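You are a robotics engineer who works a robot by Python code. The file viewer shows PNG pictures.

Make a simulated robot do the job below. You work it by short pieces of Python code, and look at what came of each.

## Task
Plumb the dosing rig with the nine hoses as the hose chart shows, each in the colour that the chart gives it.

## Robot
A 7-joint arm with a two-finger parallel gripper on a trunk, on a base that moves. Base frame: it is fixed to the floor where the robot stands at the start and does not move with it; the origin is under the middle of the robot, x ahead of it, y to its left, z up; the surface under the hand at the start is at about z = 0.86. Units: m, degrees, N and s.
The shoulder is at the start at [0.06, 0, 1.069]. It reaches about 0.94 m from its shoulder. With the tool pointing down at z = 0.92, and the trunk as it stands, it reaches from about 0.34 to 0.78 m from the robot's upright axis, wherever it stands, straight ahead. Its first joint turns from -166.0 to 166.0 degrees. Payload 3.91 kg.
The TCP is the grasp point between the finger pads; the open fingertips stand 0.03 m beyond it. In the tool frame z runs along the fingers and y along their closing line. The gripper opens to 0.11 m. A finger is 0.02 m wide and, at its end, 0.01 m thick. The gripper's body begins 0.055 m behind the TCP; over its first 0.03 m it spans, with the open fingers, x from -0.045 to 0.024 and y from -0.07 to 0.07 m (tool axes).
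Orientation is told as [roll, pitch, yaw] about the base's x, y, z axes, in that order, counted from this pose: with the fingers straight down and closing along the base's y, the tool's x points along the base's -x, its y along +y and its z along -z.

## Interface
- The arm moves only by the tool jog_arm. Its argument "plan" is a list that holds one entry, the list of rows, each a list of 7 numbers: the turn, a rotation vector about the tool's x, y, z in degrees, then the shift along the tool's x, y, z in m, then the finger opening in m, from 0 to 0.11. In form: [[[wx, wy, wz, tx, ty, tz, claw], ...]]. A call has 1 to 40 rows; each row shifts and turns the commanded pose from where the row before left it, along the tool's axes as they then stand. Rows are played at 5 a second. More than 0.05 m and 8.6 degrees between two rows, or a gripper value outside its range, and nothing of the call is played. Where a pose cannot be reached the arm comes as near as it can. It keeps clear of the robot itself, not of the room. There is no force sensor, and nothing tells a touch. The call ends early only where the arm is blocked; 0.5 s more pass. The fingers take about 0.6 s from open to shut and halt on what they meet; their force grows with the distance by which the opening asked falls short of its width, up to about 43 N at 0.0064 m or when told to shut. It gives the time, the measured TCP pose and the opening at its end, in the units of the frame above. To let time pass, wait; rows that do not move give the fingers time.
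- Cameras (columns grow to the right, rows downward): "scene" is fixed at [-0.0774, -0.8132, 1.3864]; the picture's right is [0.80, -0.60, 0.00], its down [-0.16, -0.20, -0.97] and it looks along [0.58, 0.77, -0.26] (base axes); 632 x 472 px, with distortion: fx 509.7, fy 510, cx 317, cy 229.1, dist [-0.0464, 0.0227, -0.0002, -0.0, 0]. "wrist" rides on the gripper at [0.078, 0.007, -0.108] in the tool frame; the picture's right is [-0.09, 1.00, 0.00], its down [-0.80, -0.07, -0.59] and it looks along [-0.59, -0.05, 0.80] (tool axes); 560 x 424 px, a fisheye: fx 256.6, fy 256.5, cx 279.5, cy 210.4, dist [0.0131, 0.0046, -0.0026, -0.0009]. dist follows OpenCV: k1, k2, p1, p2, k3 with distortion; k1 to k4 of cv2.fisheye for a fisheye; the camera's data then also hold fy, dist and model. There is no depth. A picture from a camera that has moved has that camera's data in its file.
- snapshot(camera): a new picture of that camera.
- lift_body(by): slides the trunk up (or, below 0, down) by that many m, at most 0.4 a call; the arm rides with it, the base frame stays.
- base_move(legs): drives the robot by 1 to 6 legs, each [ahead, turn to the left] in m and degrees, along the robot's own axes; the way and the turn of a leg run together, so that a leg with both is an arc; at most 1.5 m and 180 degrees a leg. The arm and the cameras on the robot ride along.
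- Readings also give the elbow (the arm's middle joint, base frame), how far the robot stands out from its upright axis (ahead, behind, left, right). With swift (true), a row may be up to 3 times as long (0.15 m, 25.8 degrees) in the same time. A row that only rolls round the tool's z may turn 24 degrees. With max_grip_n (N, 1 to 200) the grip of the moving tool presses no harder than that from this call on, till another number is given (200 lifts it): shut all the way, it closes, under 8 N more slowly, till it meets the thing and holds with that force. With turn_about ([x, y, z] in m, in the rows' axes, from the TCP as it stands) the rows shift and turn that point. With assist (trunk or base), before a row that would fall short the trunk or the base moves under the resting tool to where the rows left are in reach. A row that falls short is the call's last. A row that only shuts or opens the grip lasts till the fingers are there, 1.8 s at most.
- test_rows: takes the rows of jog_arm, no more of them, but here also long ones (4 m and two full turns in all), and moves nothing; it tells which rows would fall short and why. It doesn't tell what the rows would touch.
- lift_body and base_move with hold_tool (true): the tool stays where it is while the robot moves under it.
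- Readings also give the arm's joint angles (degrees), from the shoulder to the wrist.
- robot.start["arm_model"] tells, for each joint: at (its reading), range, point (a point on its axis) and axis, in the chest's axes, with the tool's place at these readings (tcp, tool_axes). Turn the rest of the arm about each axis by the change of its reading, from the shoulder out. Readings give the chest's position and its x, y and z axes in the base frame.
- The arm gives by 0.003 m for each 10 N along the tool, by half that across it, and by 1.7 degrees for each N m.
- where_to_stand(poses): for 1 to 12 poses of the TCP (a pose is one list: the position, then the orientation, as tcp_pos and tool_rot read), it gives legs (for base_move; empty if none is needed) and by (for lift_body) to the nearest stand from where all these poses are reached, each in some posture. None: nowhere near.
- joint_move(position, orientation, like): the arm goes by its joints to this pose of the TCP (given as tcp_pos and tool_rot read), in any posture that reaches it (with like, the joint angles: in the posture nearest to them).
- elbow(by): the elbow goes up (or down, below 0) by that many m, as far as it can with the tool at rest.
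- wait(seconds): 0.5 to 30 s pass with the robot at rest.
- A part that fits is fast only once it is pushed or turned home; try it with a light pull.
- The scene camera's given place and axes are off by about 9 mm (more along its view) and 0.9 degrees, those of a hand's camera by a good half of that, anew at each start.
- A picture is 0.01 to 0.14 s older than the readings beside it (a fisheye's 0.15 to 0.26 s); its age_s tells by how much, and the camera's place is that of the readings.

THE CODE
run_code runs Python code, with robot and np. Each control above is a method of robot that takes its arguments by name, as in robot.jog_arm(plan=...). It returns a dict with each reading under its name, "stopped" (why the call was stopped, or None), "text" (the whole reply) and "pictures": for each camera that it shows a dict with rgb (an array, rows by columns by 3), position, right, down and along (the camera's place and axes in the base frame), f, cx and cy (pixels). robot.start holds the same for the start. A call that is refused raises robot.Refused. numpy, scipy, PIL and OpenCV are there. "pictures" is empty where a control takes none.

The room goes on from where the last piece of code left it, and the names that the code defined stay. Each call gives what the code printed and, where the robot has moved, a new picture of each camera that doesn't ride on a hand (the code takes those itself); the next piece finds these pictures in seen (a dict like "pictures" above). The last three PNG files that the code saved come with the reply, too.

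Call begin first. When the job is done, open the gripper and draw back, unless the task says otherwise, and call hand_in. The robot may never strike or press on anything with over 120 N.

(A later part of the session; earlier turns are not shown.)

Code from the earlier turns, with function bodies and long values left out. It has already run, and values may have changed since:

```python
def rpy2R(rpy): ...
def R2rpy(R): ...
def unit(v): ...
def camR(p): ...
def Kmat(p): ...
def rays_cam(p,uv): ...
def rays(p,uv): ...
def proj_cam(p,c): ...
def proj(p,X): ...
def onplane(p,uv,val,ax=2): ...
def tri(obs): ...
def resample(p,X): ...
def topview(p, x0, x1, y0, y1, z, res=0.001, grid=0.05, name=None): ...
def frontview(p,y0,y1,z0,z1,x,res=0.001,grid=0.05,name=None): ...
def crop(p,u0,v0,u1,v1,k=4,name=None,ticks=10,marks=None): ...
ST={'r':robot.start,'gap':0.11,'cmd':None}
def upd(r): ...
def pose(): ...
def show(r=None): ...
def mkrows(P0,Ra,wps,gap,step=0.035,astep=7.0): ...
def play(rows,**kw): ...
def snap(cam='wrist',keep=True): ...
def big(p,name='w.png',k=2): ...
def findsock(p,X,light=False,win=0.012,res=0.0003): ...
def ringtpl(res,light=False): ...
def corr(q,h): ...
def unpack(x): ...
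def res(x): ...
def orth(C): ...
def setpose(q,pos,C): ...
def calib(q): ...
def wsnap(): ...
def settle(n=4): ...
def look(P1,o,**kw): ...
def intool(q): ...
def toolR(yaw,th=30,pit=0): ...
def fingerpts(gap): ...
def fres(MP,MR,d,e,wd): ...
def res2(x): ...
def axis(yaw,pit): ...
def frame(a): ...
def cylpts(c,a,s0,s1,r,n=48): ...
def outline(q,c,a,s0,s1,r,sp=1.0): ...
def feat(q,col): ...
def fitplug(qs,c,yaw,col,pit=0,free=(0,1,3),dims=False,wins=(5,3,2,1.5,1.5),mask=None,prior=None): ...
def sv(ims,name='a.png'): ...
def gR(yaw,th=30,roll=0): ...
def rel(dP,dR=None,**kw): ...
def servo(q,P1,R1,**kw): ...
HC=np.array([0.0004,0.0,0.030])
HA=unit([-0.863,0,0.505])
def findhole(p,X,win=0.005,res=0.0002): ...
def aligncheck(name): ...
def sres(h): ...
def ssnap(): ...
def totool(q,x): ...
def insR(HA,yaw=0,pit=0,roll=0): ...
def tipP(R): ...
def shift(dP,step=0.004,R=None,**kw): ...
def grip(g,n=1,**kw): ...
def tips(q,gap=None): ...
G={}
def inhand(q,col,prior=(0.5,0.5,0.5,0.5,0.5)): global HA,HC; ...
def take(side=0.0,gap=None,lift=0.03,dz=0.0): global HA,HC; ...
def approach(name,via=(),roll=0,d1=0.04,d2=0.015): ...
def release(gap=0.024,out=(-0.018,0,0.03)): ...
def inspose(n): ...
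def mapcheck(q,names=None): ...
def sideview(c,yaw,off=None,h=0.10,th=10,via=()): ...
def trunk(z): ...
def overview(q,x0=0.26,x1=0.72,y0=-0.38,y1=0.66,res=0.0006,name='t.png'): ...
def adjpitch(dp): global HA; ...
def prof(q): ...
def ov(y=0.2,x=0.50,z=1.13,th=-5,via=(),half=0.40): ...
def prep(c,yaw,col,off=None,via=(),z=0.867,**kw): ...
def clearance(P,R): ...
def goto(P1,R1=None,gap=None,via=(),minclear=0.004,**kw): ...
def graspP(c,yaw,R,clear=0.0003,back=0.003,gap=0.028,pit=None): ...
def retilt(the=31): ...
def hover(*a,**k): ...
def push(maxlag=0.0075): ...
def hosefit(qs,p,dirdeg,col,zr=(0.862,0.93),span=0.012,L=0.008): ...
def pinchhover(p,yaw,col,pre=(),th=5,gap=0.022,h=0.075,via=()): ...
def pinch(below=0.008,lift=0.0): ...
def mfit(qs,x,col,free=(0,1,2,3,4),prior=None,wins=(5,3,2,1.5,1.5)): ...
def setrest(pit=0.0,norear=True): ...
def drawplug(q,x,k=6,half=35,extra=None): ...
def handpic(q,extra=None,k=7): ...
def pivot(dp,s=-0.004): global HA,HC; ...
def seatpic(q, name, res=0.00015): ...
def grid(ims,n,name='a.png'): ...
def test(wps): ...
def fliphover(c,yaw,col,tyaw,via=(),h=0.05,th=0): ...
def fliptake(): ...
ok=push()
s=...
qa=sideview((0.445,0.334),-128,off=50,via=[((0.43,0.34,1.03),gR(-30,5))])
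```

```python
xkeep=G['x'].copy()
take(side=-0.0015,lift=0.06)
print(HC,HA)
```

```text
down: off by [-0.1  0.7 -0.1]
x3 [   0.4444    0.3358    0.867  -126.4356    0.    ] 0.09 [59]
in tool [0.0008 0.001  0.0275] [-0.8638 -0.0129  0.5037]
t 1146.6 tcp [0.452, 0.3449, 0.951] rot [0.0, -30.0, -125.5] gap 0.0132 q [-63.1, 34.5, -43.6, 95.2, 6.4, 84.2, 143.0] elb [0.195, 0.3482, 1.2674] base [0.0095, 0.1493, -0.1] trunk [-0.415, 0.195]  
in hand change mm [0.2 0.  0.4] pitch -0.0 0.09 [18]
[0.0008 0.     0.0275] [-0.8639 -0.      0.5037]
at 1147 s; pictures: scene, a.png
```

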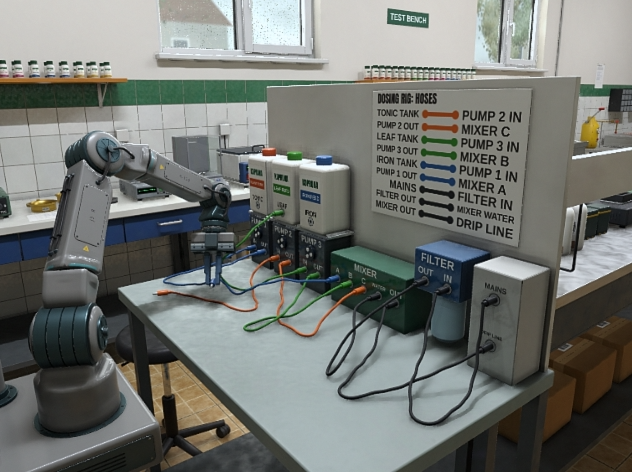

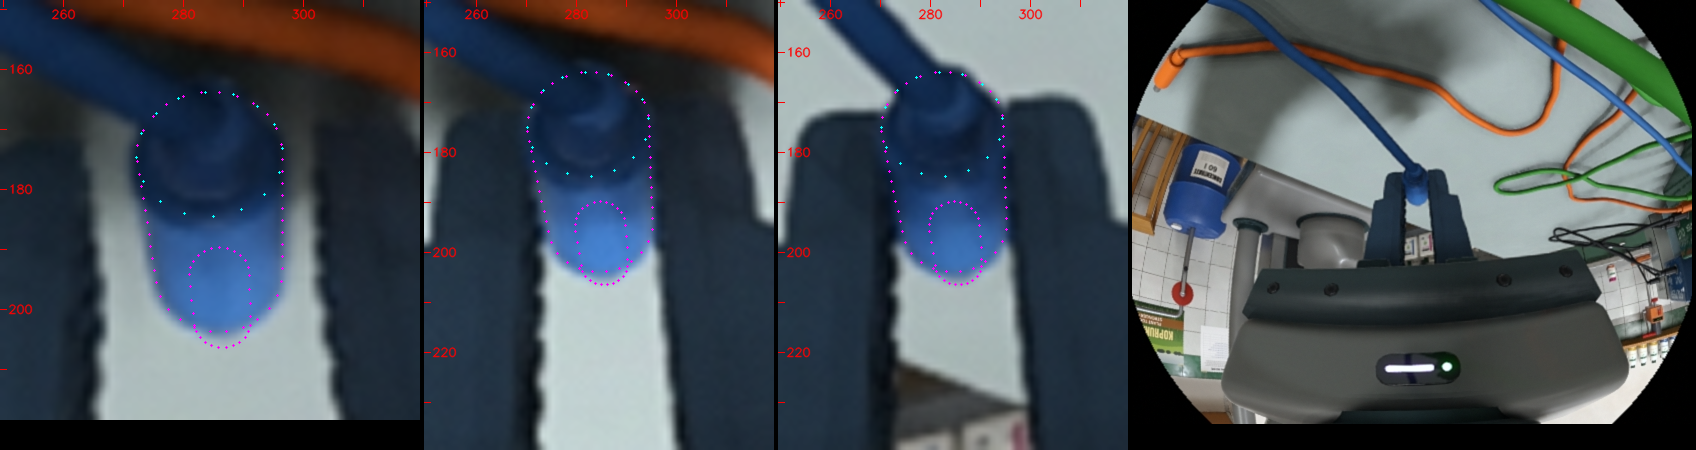

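```python
goto((0.44,0.33,1.07),gR(-115,30),step=0.02,fix=0); settle()
q=wsnap(); HC0,HA0=HC.copy(),HA.copy(); ims=[handpic(q,k=5)]
for d in (-4,4):
    pivot(d); print(d,HC,HA); ims.append(handpic(q,k=5)); HC,HA=HC0.copy(),HA0.copy()
sv(ims+[q['rgb']]); show()
import subprocess; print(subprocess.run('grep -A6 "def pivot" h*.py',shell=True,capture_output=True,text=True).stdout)
```

```text
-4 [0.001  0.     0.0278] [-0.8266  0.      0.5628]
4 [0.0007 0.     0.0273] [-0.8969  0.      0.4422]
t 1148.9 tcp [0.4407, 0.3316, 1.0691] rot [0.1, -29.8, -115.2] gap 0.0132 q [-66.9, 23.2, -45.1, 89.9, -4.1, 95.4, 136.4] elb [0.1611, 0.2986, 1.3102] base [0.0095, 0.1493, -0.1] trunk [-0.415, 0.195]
at 1149 s; pictures: scene, a.png
```

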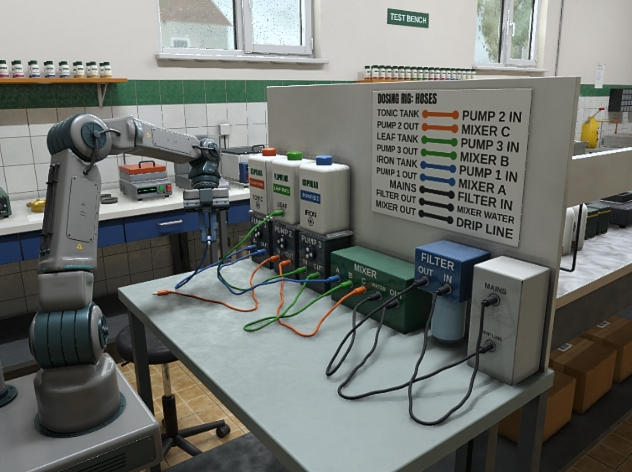

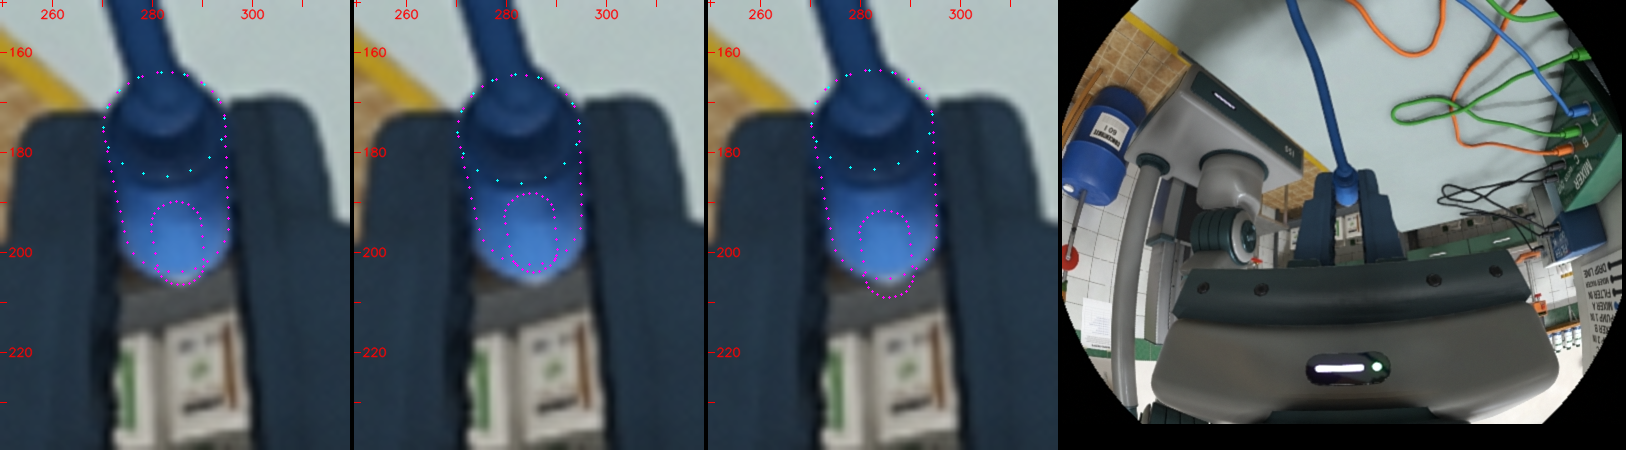

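```python
tip=HC+HA*0.025; pivot(-2); HC=tip-HA*0.025; print(HC,HA)
goto((0.57,0.28,1.10),gR(-5,29),via=[((0.44,0.30,1.12),gR(-80,30)),((0.50,0.285,1.12),gR(-35,30))],step=0.02,fix=0); settle(); show()
q=wsnap(); sv([q['rgb'],handpic(q,k=5)]); s=ssnap(); crop(s,130,150,370,350,4,'b.png')
```

```text
[0.0004 0.     0.0268] [-0.8458  0.      0.5336]
t 1153.9 tcp [0.5716, 0.2796, 1.1] rot [-0.3, -28.8, -4.4] gap 0.0132 q [-52.4, 8.5, -37.3, 99.6, -7.0, 46.8, 24.6] elb [0.1368, 0.2022, 1.3413] base [0.0095, 0.1493, -0.1] trunk [-0.415, 0.195]
at 1154 s; pictures: scene, a.png, b.png
```

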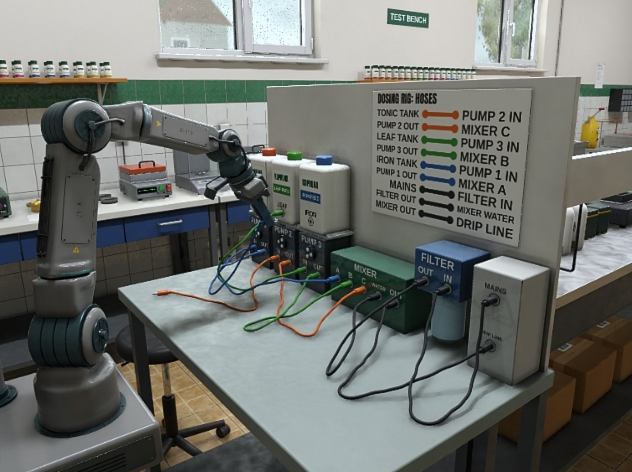

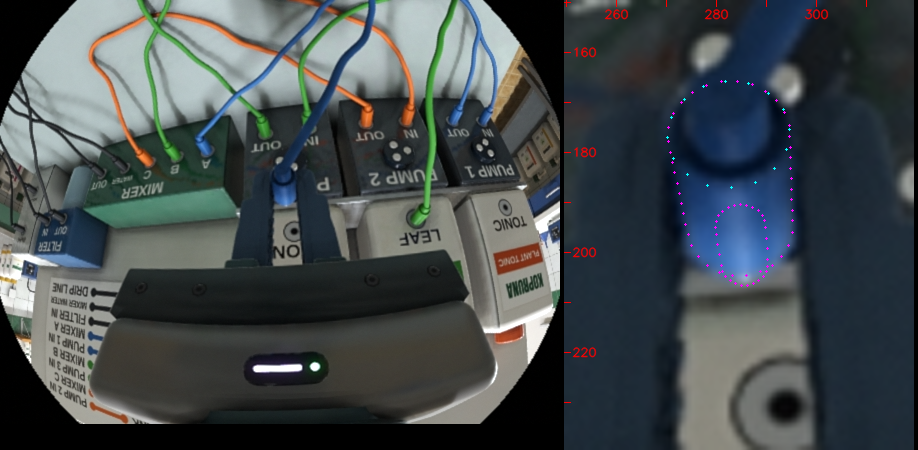

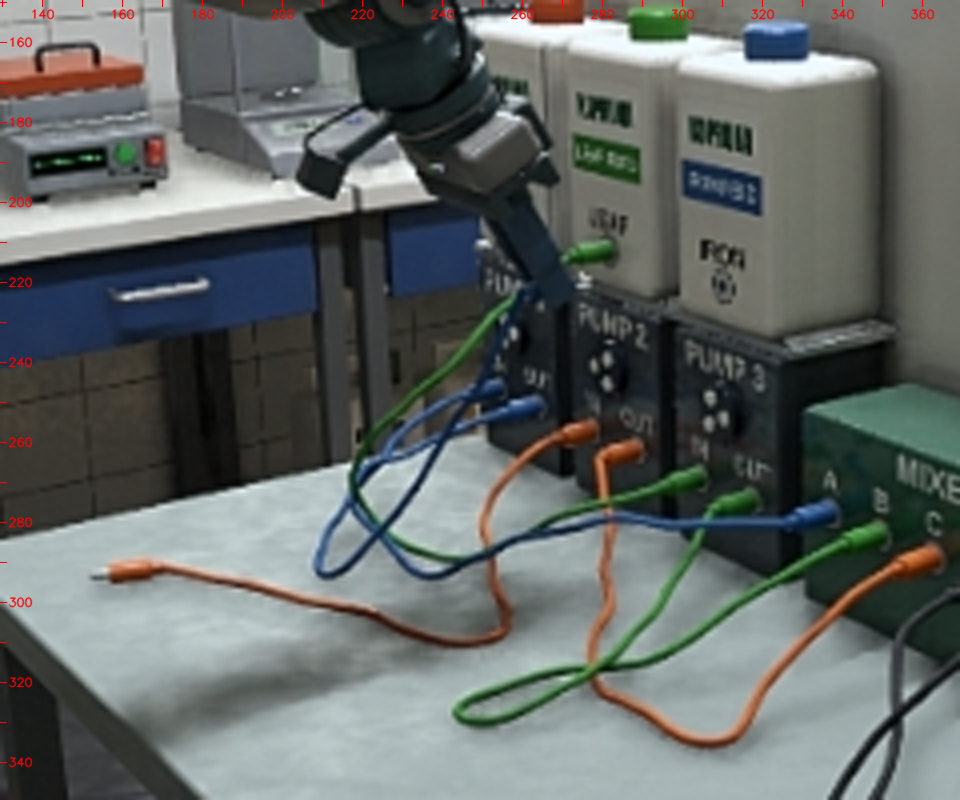

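```python
approach('IRON',d1=0.04,d2=0.022)
```

```text
IRON hole-map [ 0.   0.4 -0.6] score 0.99 hole-tip [41.9  1.3 -0.8] axis yaw -0.4 pitch -0.0
IRON hole-map [0.  0.4 0. ] score 0.98 hole-tip [22.  -1.4  0.2] axis yaw 0.1 pitch 0.0
IRON hole-map [0.  0.  1.4] score 0.98 hole-tip [21.3 -0.1  0.7] axis yaw 0.0 pitch 0.1
t 1157.6 tcp [0.6528, 0.2739, 1.0829] rot [0.0, -32.3, -0.1] gap 0.0132 q [-41.9, 19.8, -35.4, 90.3, 8.1, 41.6, 6.6] elb [0.2, 0.238, 1.3187] base [0.0095, 0.1493, -0.1] trunk [-0.415, 0.195]  
in hand change mm [0.1 0.  0.6] pitch 0.5 0.21 [18]
at 1158 s; pictures: scene, b.png
```

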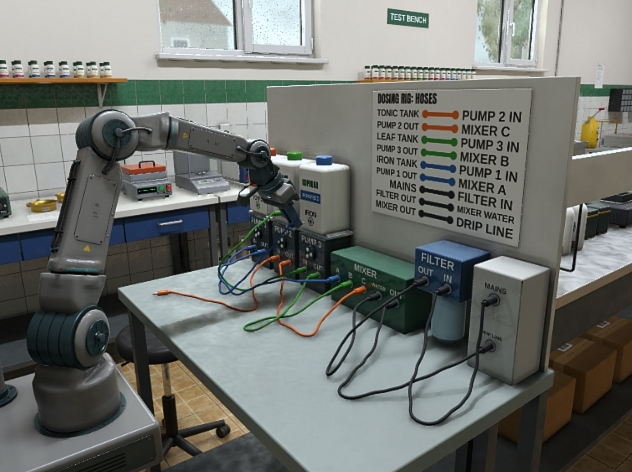

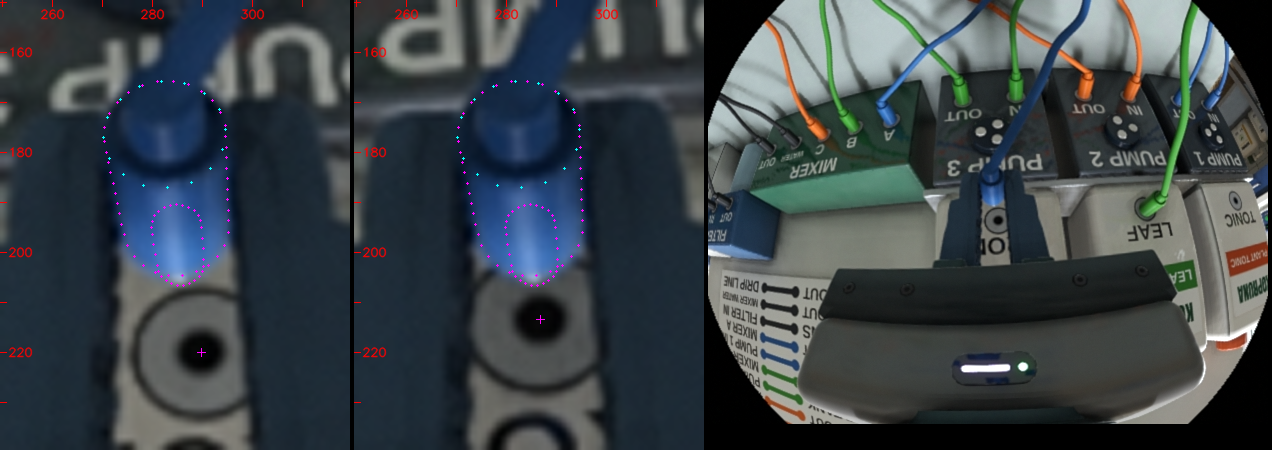

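```python
G['d'][2]-=0.0004
ok=push()
if ok:
    release()
    goto((0.52,0.28,1.17),gR(0,15),via=[((0.62,0.27,1.15),gR(0,28))],fix=0)
    ST['gap']=0.11
    goto((0.41,0.43,1.10),gR(0,0),via=[((0.43,0.33,1.15),gR(0,5))],fix=0); settle(); qo=wsnap()
    topview(qo,0.28,0.66,0.16,0.66,0.867,res=0.0004,grid=0.02,name='t.png')
    s=ssnap(); crop(s,130,190,350,350,5,'b.png')
show()
```

```text
cmd 5.0 depth 4.1 lag [ 0.9 -0.6  2.6] [0.1, -32.3, 0.0] 0.0132 
 cmd 16.5 depth 12.6 lag [ 3.9 -1.1  0.2] [0.1, -31.8, -0.1] 0.0132 
 cmd 18.5 depth 14.8 lag [ 3.7 -1.8  0.7] [0.0, -31.6, -0.2] 0.0132 
 cmd 20.5 depth 14.9 lag [ 5.6 -1.9  0.6] [0.0, -31.5, 0.0] 0.0132 
 cmd 12.9 depth 14.5 lag [-1.6 -1.8  1.2] [0.1, -32.5, -0.1] 0.0132 
 cmd 14.9 depth 14.6 lag [ 0.3 -1.8  1.1] [0.2, -32.4, 0.0] 0.0132 
HOME
seated: centre off mm [5.1 0.5 0. ] 0.33 [65]
t 1172.6 tcp [0.4091, 0.4294, 1.1] rot [0.2, 0.2, -0.1] gap 0.11 q [-61.4, 9.2, -25.4, 93.6, 4.4, 78.1, 35.4] elb [0.1261, 0.2242, 1.3381] base [0.0095, 0.1493, -0.1] trunk [-0.415, 0.195]
at 1173 s; pictures: scene, c.png, t.png, b.png
```

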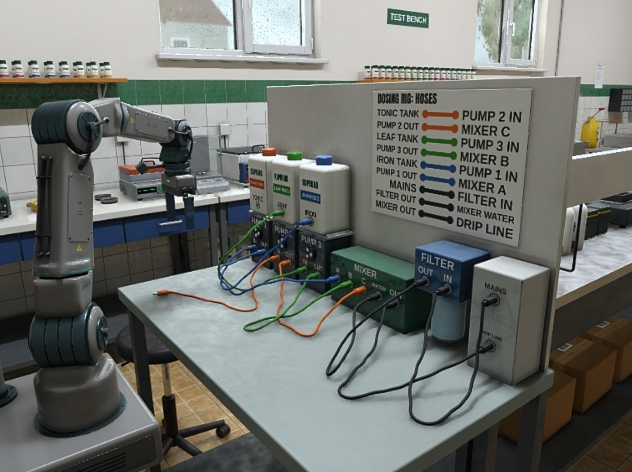

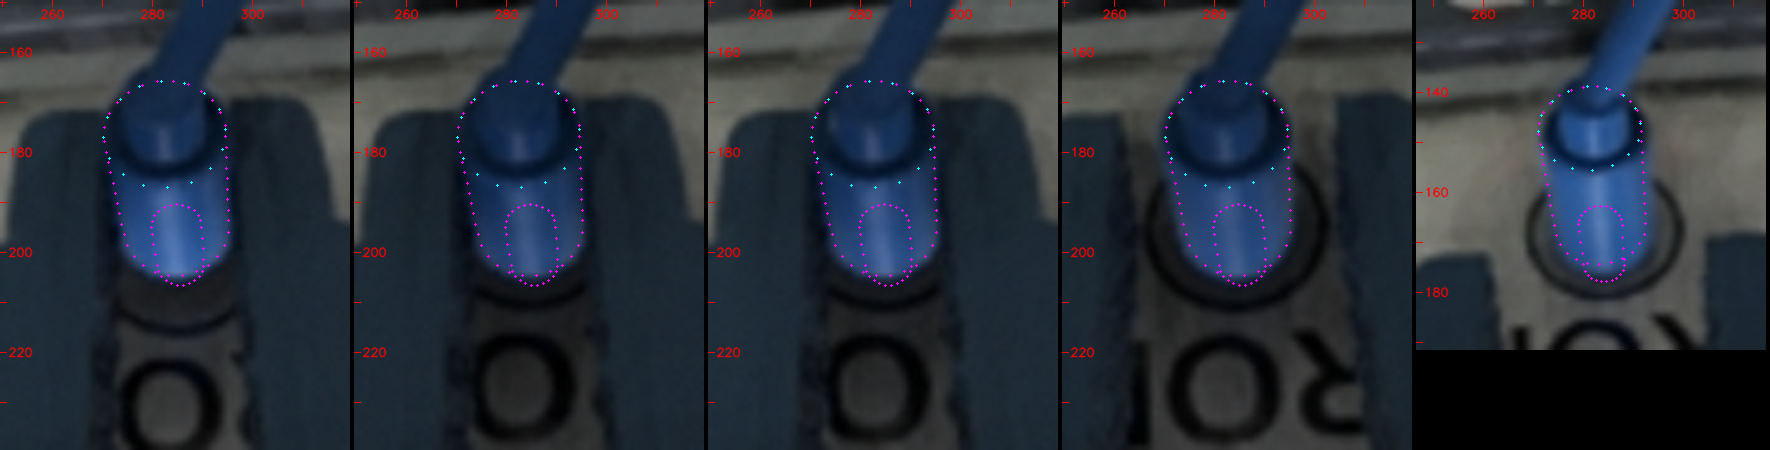

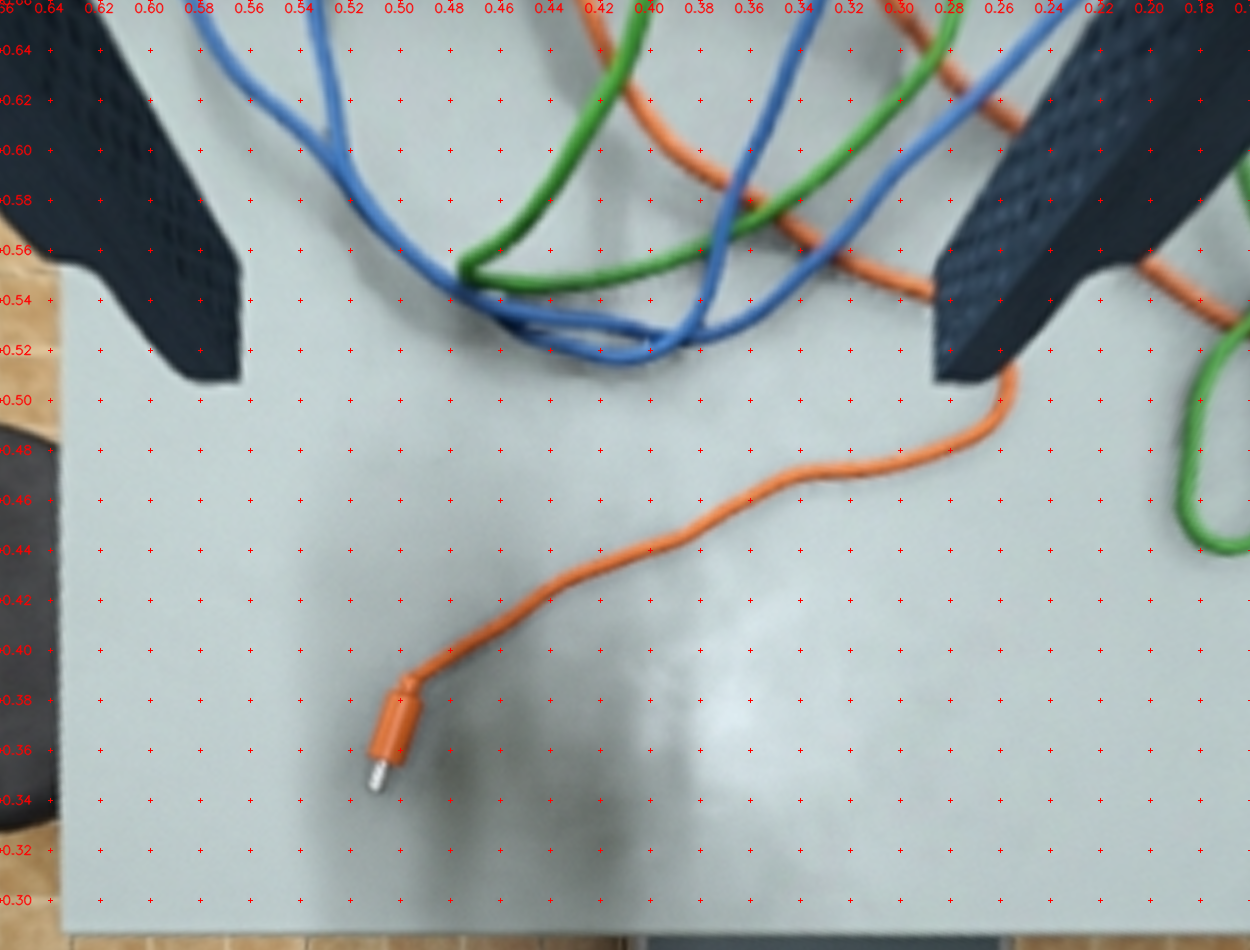

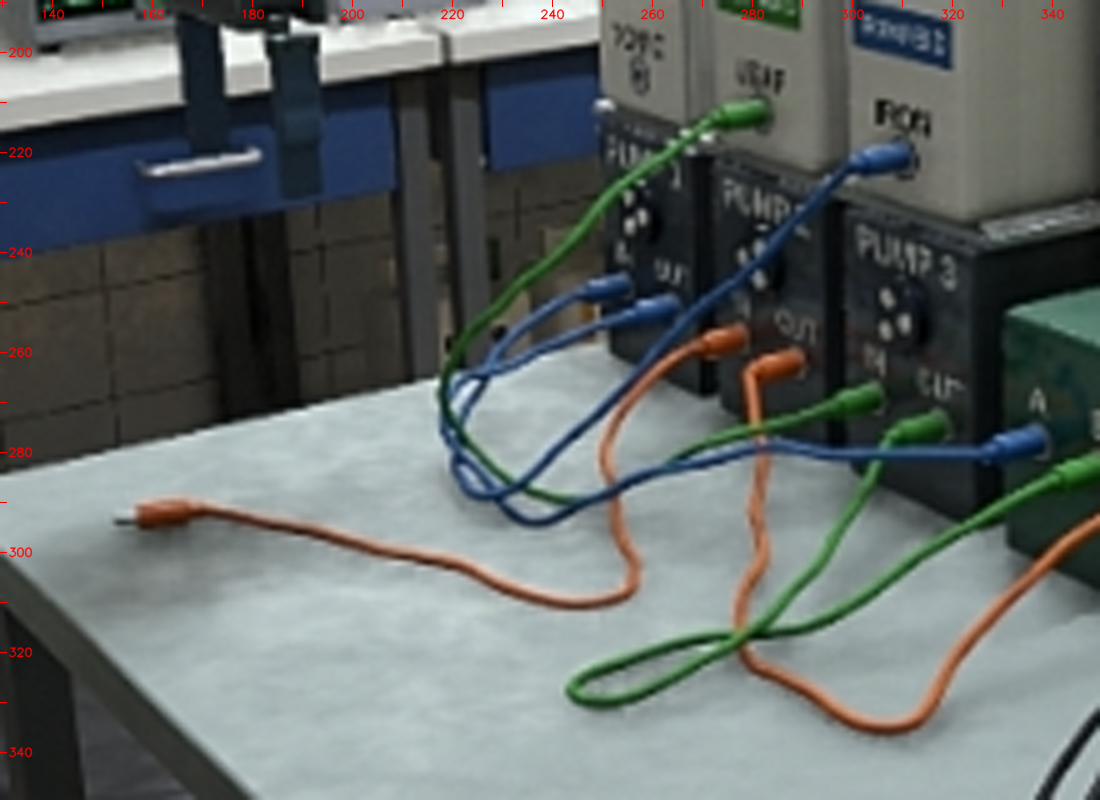

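```python
ST['gap']=0.11; grip(0.11)
ST['gap']=0.06
print(test([((0.50,0.52,1.10),gR(-50,5)),((0.62,0.53,1.06),gR(-88,5)),((0.63,0.53,1.02),gR(-88,5))]))
goto((0.625,0.53,1.02),gR(-88,5),via=[((0.50,0.52,1.10),gR(-50,5)),((0.60,0.53,1.08),gR(-88,5))],fix=0); settle(); q=wsnap(); show()
grid([seatpic(q,n) for n in ('P1IN','P1OUT','P2IN','LEAF')],4); sv([q['rgb']],'b.png')
```

```text
would fall short: row 5 (row 5: the arm is stretched; short by 0.013 m and 4.0 degrees; the last pose is in reach with the trunk moved by 0.05 m; with assist the robot looks for a place from which the rows are in reach)
Traceback (most recent call last):
  File "code152", line 4, in <module>
    goto((0.625,0.53,1.02),gR(-88,5),via=[((0.50,0.52,1.10),gR(-50,5)),((0.60,0.53,1.08),gR(-88,5))],fix=0); settle(); q=wsnap(); show()
    ~~~~^^^^^^^^^^^^^^^^^^^^^^^^^^^^^^^^^^^^^^^^^^^^^^^^^^^^^^^^^^^^^^^^^^^^^^^^^^^^^^^^^^^^^^^^^^^^^^^^^^^
RuntimeError: unreachable: would fall short: row 14 (row 14: the arm is stretched; short by 0.003 m and 1.0 degrees; another posture of the arm reaches the last pose; with assist the robot looks for a place from which the rows are in reach)
at 1173 s; pictures: scene
```

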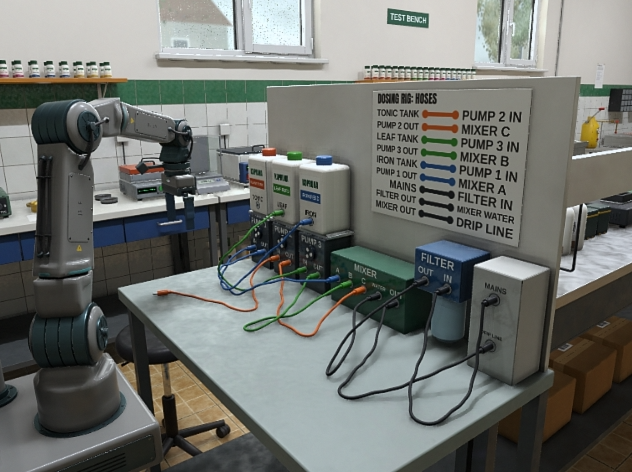

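```python
trunk(1.06)
W=[((0.50,0.52,1.10),gR(-50,3)),((0.59,0.53,1.08),gR(-88,0)),((0.615,0.53,1.02),gR(-88,0))]
print(test(W))
goto(*W[2],via=W[:2],fix=0); settle(); q=wsnap(); show()
grid([seatpic(q,n) for n in ('P1IN','P1OUT','P2IN','LEAF')],4); sv([q['rgb']],'b.png')
```

```text
every row is in reach
t 1179.0 tcp [0.616, 0.5301, 1.0214] rot [0.3, 0.0, -87.9] gap 0.0598 q [-49.6, 54.6, -35.2, 52.6, 28.4, 79.6, 109.6] elb [0.2986, 0.3809, 1.2563] base [0.0095, 0.1493, -0.1] trunk [-0.506, 0.104]
at 1179 s; pictures: scene, a.png, b.png
```

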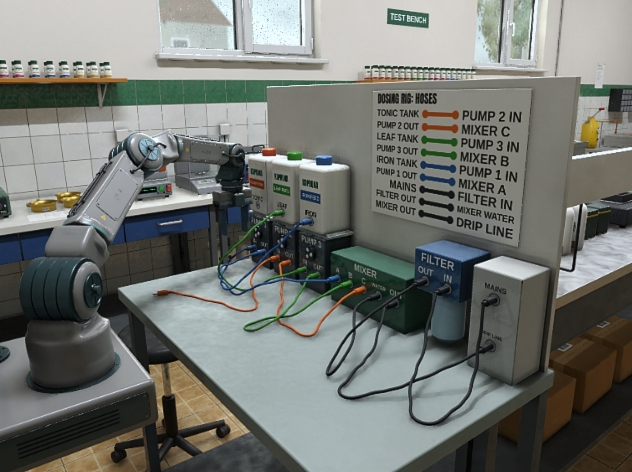

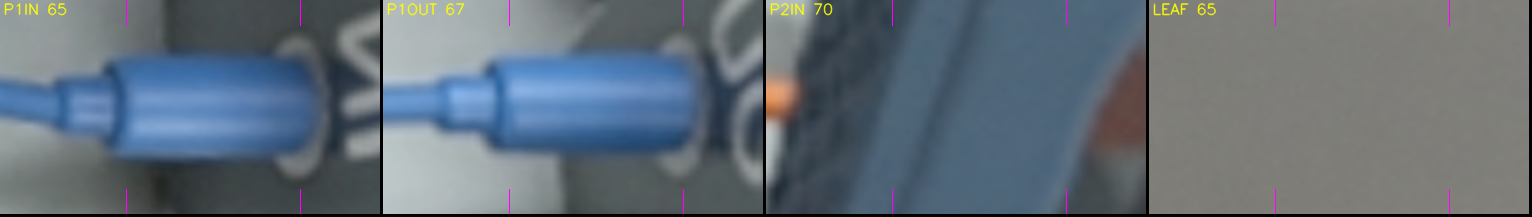

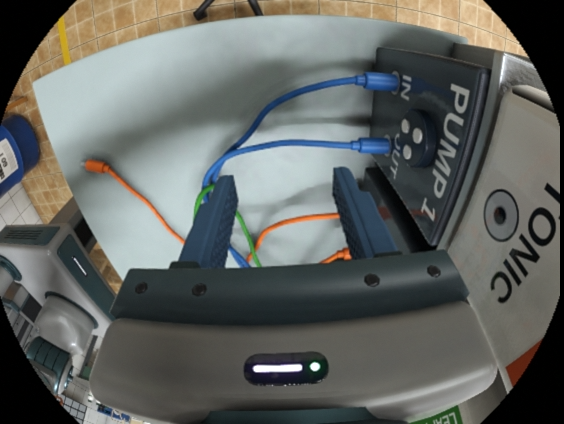

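```python
grip(0.004); settle(); q=wsnap()
grid([seatpic(q,n) for n in ('P1IN','P1OUT','P2IN','P2OUT')],4,'b.png')
ST['gap']=0.026; G['norear']=False
W=[((0.59,0.53,1.10),gR(-80,0)),((0.42,0.50,1.10),gR(0,5)),((0.38,0.50,1.04),gR(80,8)),((0.364,0.513,0.96),gR(113,10)),((0.383,0.498,0.95),gR(163,30)),((0.383,0.498,0.89),gR(163,30))]
print(test(W))
goto(*W[1],via=W[:1],fix=0); trunk(1.0); print(test(W[2:])); show()
```

```text
every row is in reach
every row is in reach
t 1185.0 tcp [0.4198, 0.4989, 1.0993] rot [0.1, -4.5, 0.0] gap 0.0261 q [-66.1, 16.7, -25.2, 89.2, 4.2, 72.1, 40.7] elb [0.1371, 0.2722, 1.3573] base [0.0095, 0.1493, -0.1] trunk [-0.446, 0.164]
at 1185 s; pictures: scene, b.png
```

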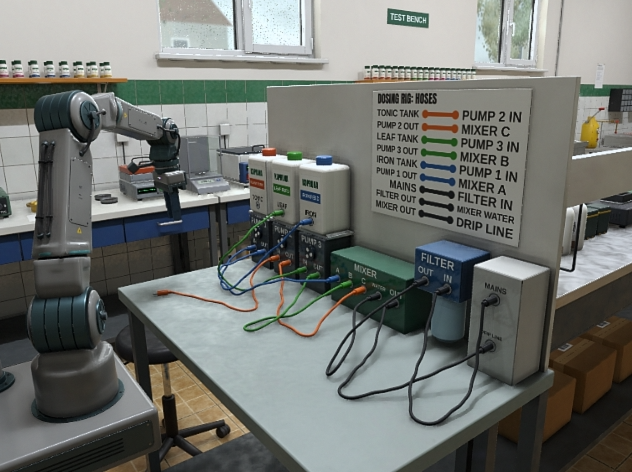

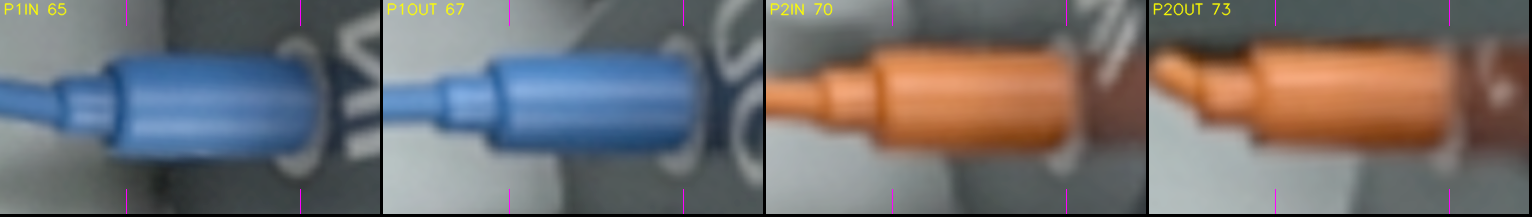

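```python
qa=sideview((0.369,0.502),163,off=-50,via=[W[2]])
hover((0.369,0.502,0.867),163,'o',pre=[qa],gap=0.026)
setrest(0)
```

```text
multi [  0.3683   0.503    0.8683 160.5655  -3.3462] 0.45 [97, 78, 72]
last  [  0.3689   0.5033   0.8683 160.8596  -3.3462] 0.09 [73]
t 1194.1 tcp [0.3818, 0.4983, 0.9103] rot [0.1, -29.9, 161.1] gap 0.0261 q [-31.2, 33.1, 8.5, 100.3, 22.5, 65.4, -134.9] elb [0.2655, 0.2754, 1.3003] base [0.0095, 0.1493, -0.1] trunk [-0.446, 0.164]  
[  0.3678   0.5036   0.867  161.0726   0.    ] 0.38 [83]
[  0.3671   0.5029   0.867  161.4035   0.    ] 0.13 [72]
[  0.3677   0.5038   0.867  161.1529   0.    ] 0.14 [67]
at 1194 s; pictures: scene, a.png, d.png
```

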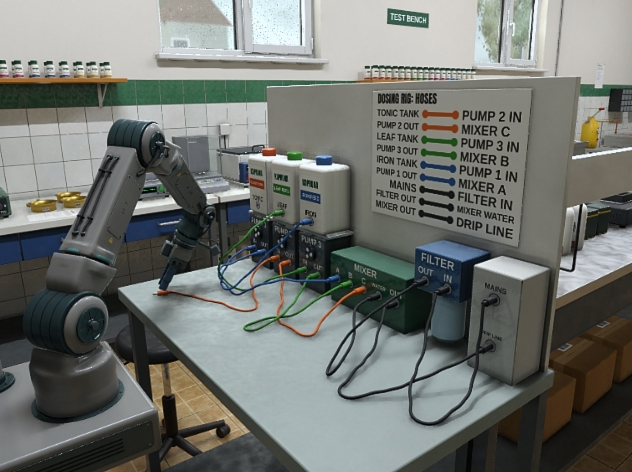

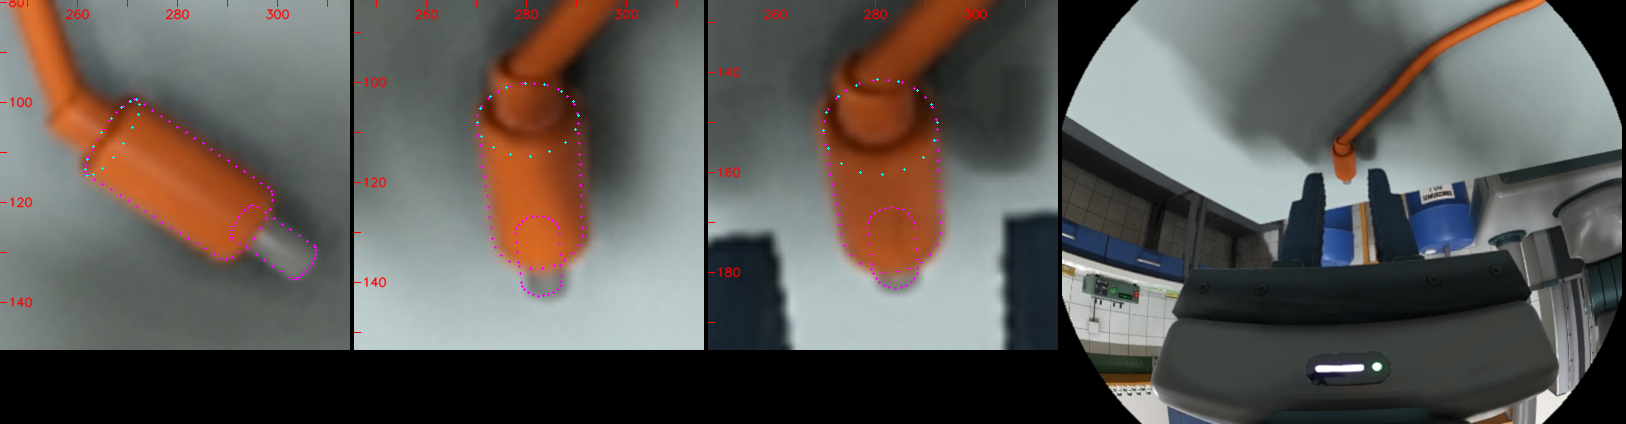

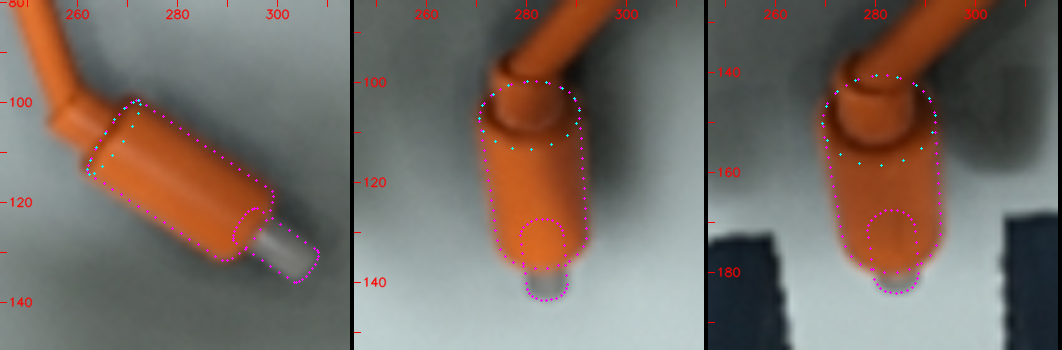

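```python
take()
goto((0.39,0.61,1.04),gR(90,30),via=[((0.37,0.55,0.98),gR(135,30))],step=0.02,fix=0); settle(); s1=ssnap()
goto((0.47,0.61,1.09),gR(20,30),step=0.02,fix=0); settle(); show()
q=wsnap(); sv([q['rgb'],handpic(q,k=5)],'c.png'); s=ssnap(); crop(s,130,170,350,350,4,'b.png')
```

```text
down: off by [ 0.7 -0.6  0.3]
x3 [  0.3677   0.5028   0.867  161.304    0.    ] 0.12 [61]
in tool [-0.      0.0006  0.0283] [-0.867   0.0021  0.4983]
t 1198.5 tcp [0.3798, 0.4976, 0.921] rot [0.1, -29.9, 161.1] gap 0.0133 q [-30.9, 32.0, 9.2, 100.0, 22.1, 66.5, -134.0] elb [0.2636, 0.272, 1.3046] base [0.0095, 0.1493, -0.1] trunk [-0.446, 0.164]  
in hand change mm [-0.2  0.   0.4] pitch 0.4 0.33 [18]
t 1205.6 tcp [0.469, 0.6107, 1.0912] rot [-0.3, -30.0, 20.4] gap 0.0134 q [-79.8, 25.9, -35.8, 85.1, 0.2, 46.9, 29.8] elb [0.1253, 0.3351, 1.328] base [0.0095, 0.1493, -0.1] trunk [-0.446, 0.164]
at 1206 s; pictures: scene, a.png, c.png, b.png
```

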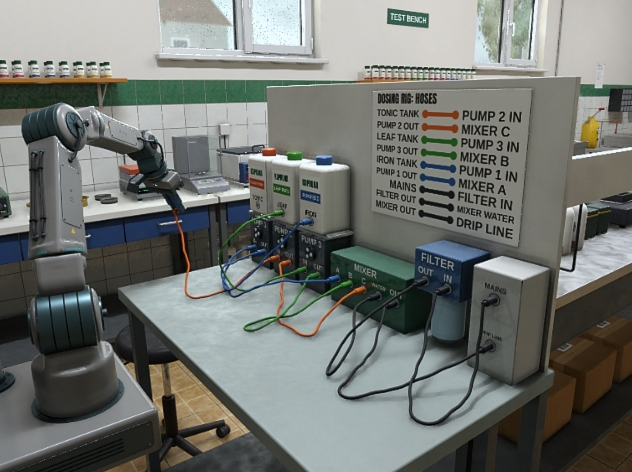

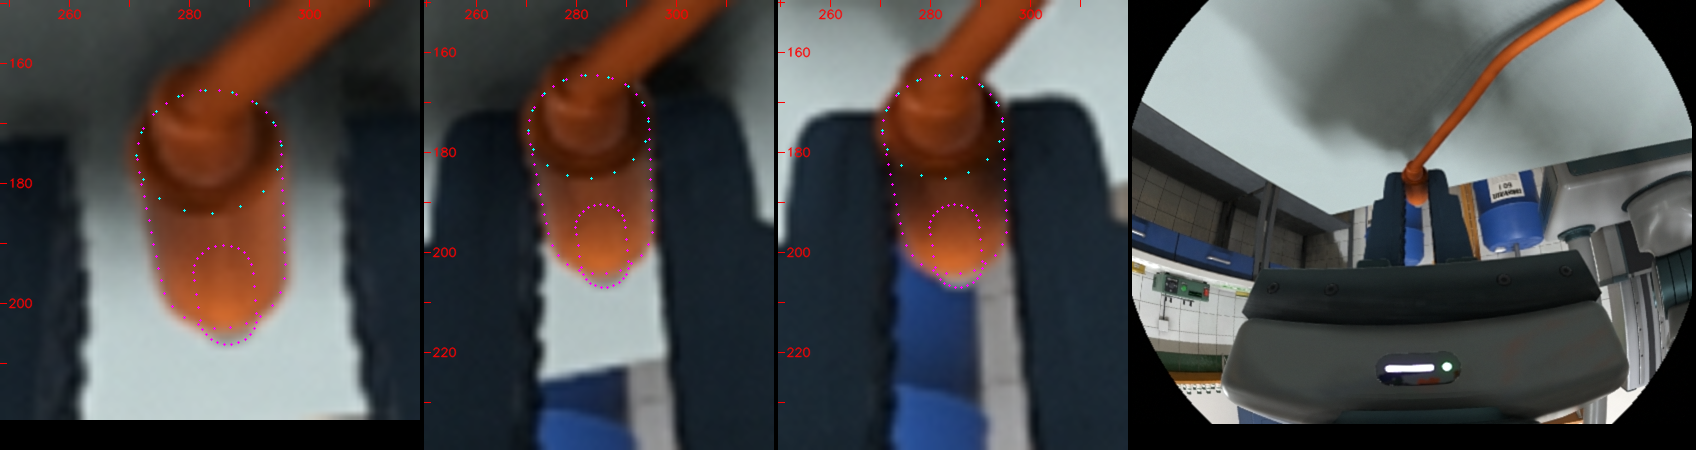

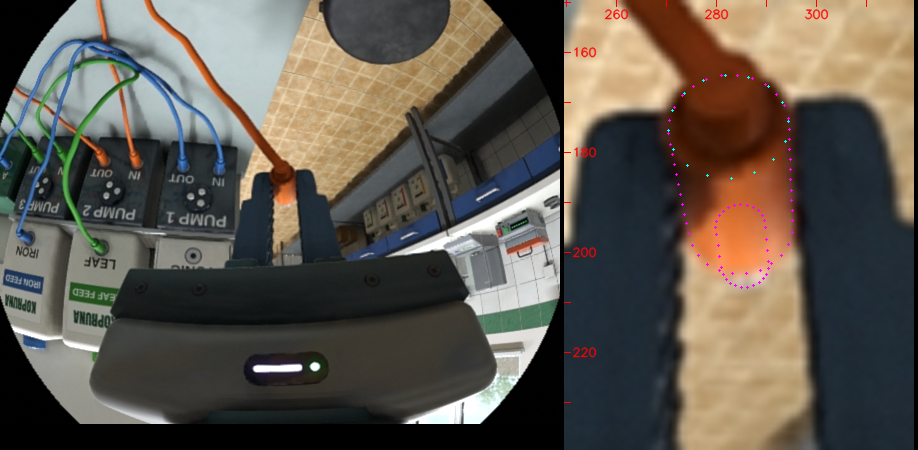

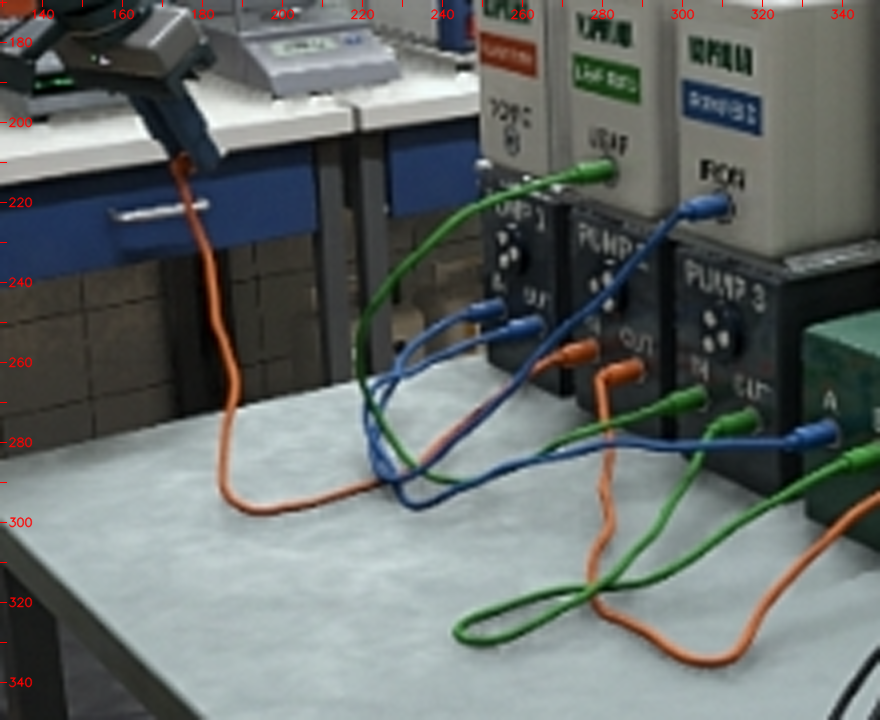

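```python
print(test([((0.58,0.57,1.09),gR(0,30)),((0.695,0.553,1.083),gR(0,30)),((0.675,0.553,1.115),gR(0,30))]))
goto((0.58,0.57,1.09),gR(0,30),step=0.02,fix=0)
approach('TONIC',d1=0.04,d2=0.022)
s=ssnap(); crop(s,130,170,350,350,4,'a.png')
```

```text
every row is in reach
TONIC hole-map [0.  0.8 1. ] score 0.98 hole-tip [41.1  1.2  0.1] axis yaw 0.2 pitch 0.1
TONIC hole-map [0.  0.8 0.8] score 0.98 hole-tip [20.8 -0.   0.4] axis yaw 0.1 pitch 0.0
t 1209.9 tcp [0.6539, 0.5531, 1.0826] rot [0.0, -29.9, 0.1] gap 0.0133 q [-56.6, 45.0, -36.6, 55.1, 9.9, 60.2, 31.6] elb [0.246, 0.3789, 1.2482] base [0.0095, 0.1493, -0.1] trunk [-0.446, 0.164]  
in hand change mm [0.1 0.  0.7] pitch 0.9 0.42 [19]
at 1210 s; pictures: scene, b.png, a.png
```

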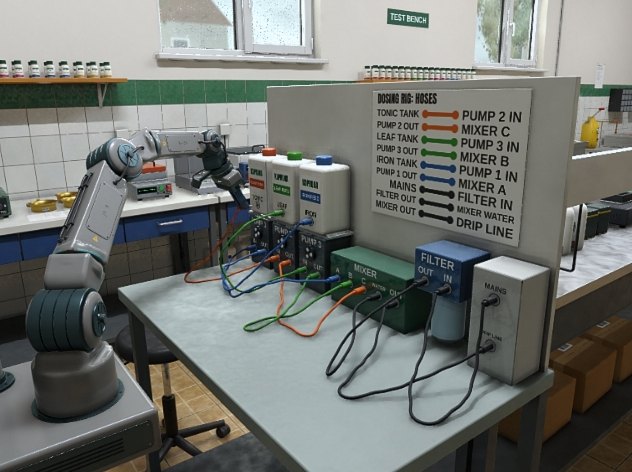

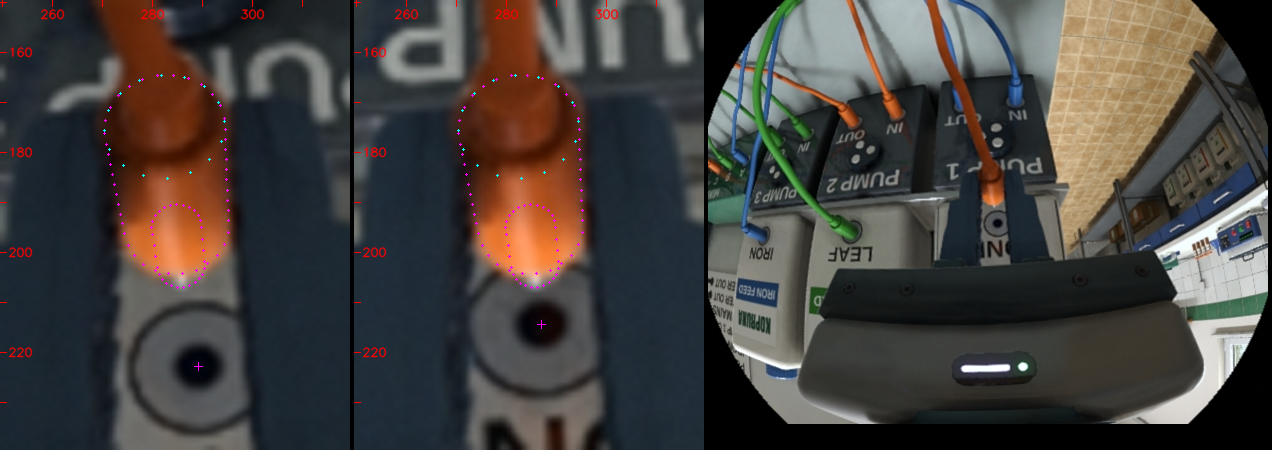

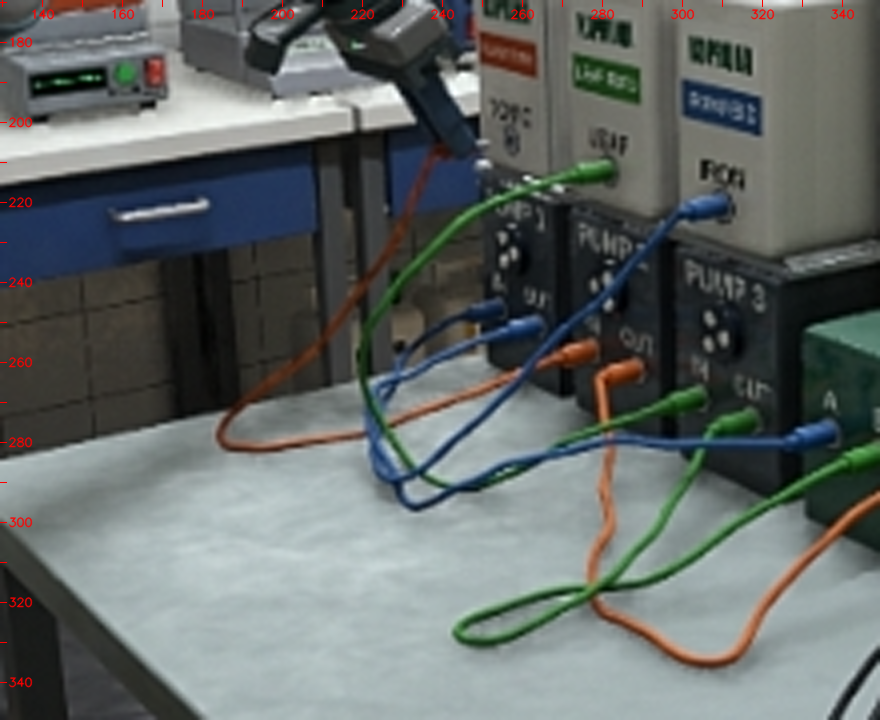

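```python
G['d'][2]-=0.0003
ok=push()
if ok:
    release()
    goto((0.56,0.54,1.17),gR(0,20),via=[((0.63,0.553,1.15),gR(0,28))],fix=0)
show()
```

```text
cmd 5.0 depth 5.1 lag [-0.1  1.3  0.3] [0.0, -29.8, 0.0] 0.0133 
 cmd 16.5 depth 12.9 lag [ 3.6 -0.1 -1.9] [-0.2, -29.2, 0.0] 0.0133 
 cmd 18.5 depth 13.3 lag [ 5.2  0.3 -0.4] [-0.3, -29.2, -0.1] 0.0133 
 cmd 11.3 depth 13.2 lag [-1.9  0.6  0.9] [0.1, -30.2, 0.0] 0.0133 
 cmd 13.3 depth 13.2 lag [0.1 0.6 0.8] [0.0, -30.1, 0.0] 0.0133 
HOME
seated: centre off mm [ 6.5 -0.3  0. ] 0.43 [64]
t 1221.4 tcp [0.5596, 0.5403, 1.1701] rot [-0.1, -20.2, 0.3] gap 0.0244 q [-61.7, 34.7, -37.3, 55.7, 9.8, 78.0, 31.8] elb [0.2022, 0.3496, 1.2984] base [0.0095, 0.1492, -0.1] trunk [-0.446, 0.164]
at 1221 s; pictures: scene, c.png
```

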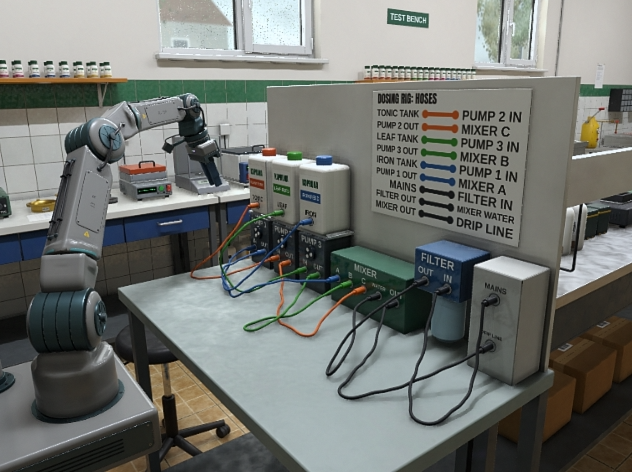

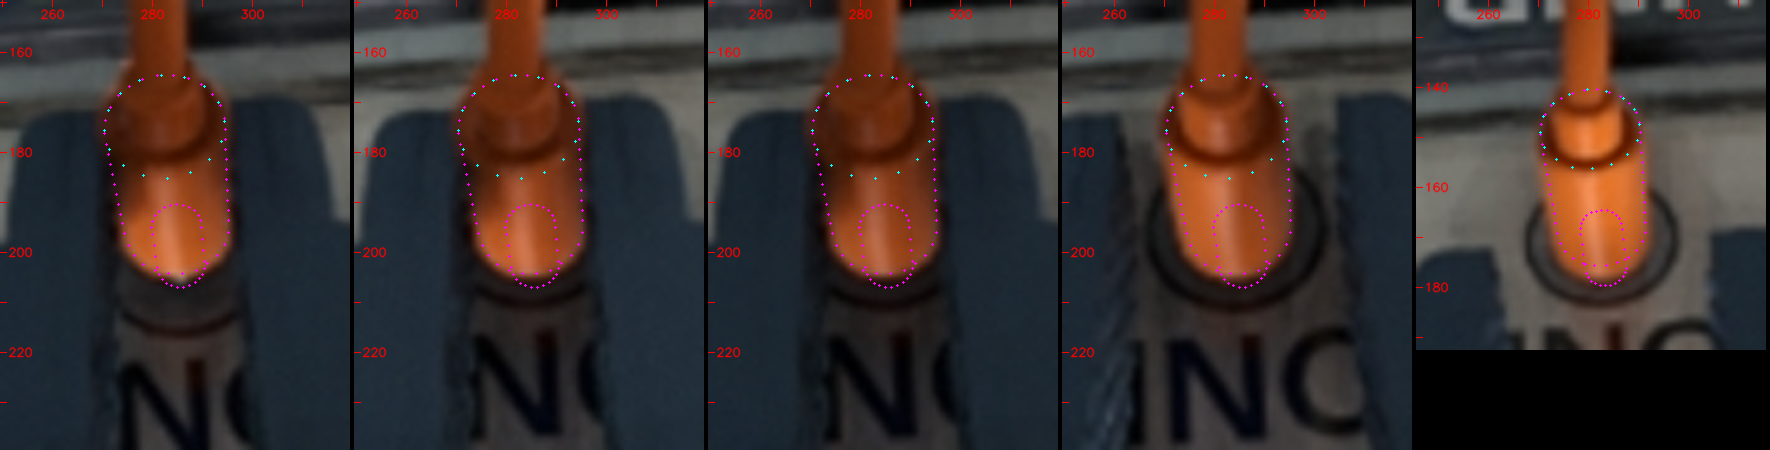

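```python
trunk(1.06); ST['gap']=0.004
V={}
W=[((0.55,0.50,1.17),gR(-50,5)),((0.61,0.48,1.14),gR(-88,0)),((0.62,0.34,1.14),gR(-88,0)),((0.62,0.21,1.14),gR(-88,0))]
print(test(W))
goto(*W[1],via=W[:1],fix=0); settle(); V[1]=wsnap()
goto(*W[2],fix=0); settle(); V[2]=wsnap()
goto(*W[3],fix=0); settle(); V[3]=wsnap(); show()
grid([seatpic(V[i],n) for i,n in ((1,'TONIC'),(2,'LEAF'),(3,'IRON'),(1,'P1IN'),(1,'P1OUT'),(1,'P2IN'),(2,'P2IN'),(2,'P2OUT'),(2,'P3IN'),(3,'P3IN'),(3,'P3OUT'),(3,'A'))],4)
sv([V[i]['rgb'] for i in (1,2,3)],'b.png')
```

```text
every row is in reach
t 1230.9 tcp [0.6208, 0.2082, 1.1406] rot [0.1, 0.0, -87.7] gap 0.0048 q [-36.7, 34.5, -50.5, 74.9, 26.3, 82.3, 75.6] elb [0.2751, 0.2665, 1.3605] base [0.0095, 0.1492, -0.1] trunk [-0.505, 0.105]
at 1231 s; pictures: scene, a.png, b.png
```

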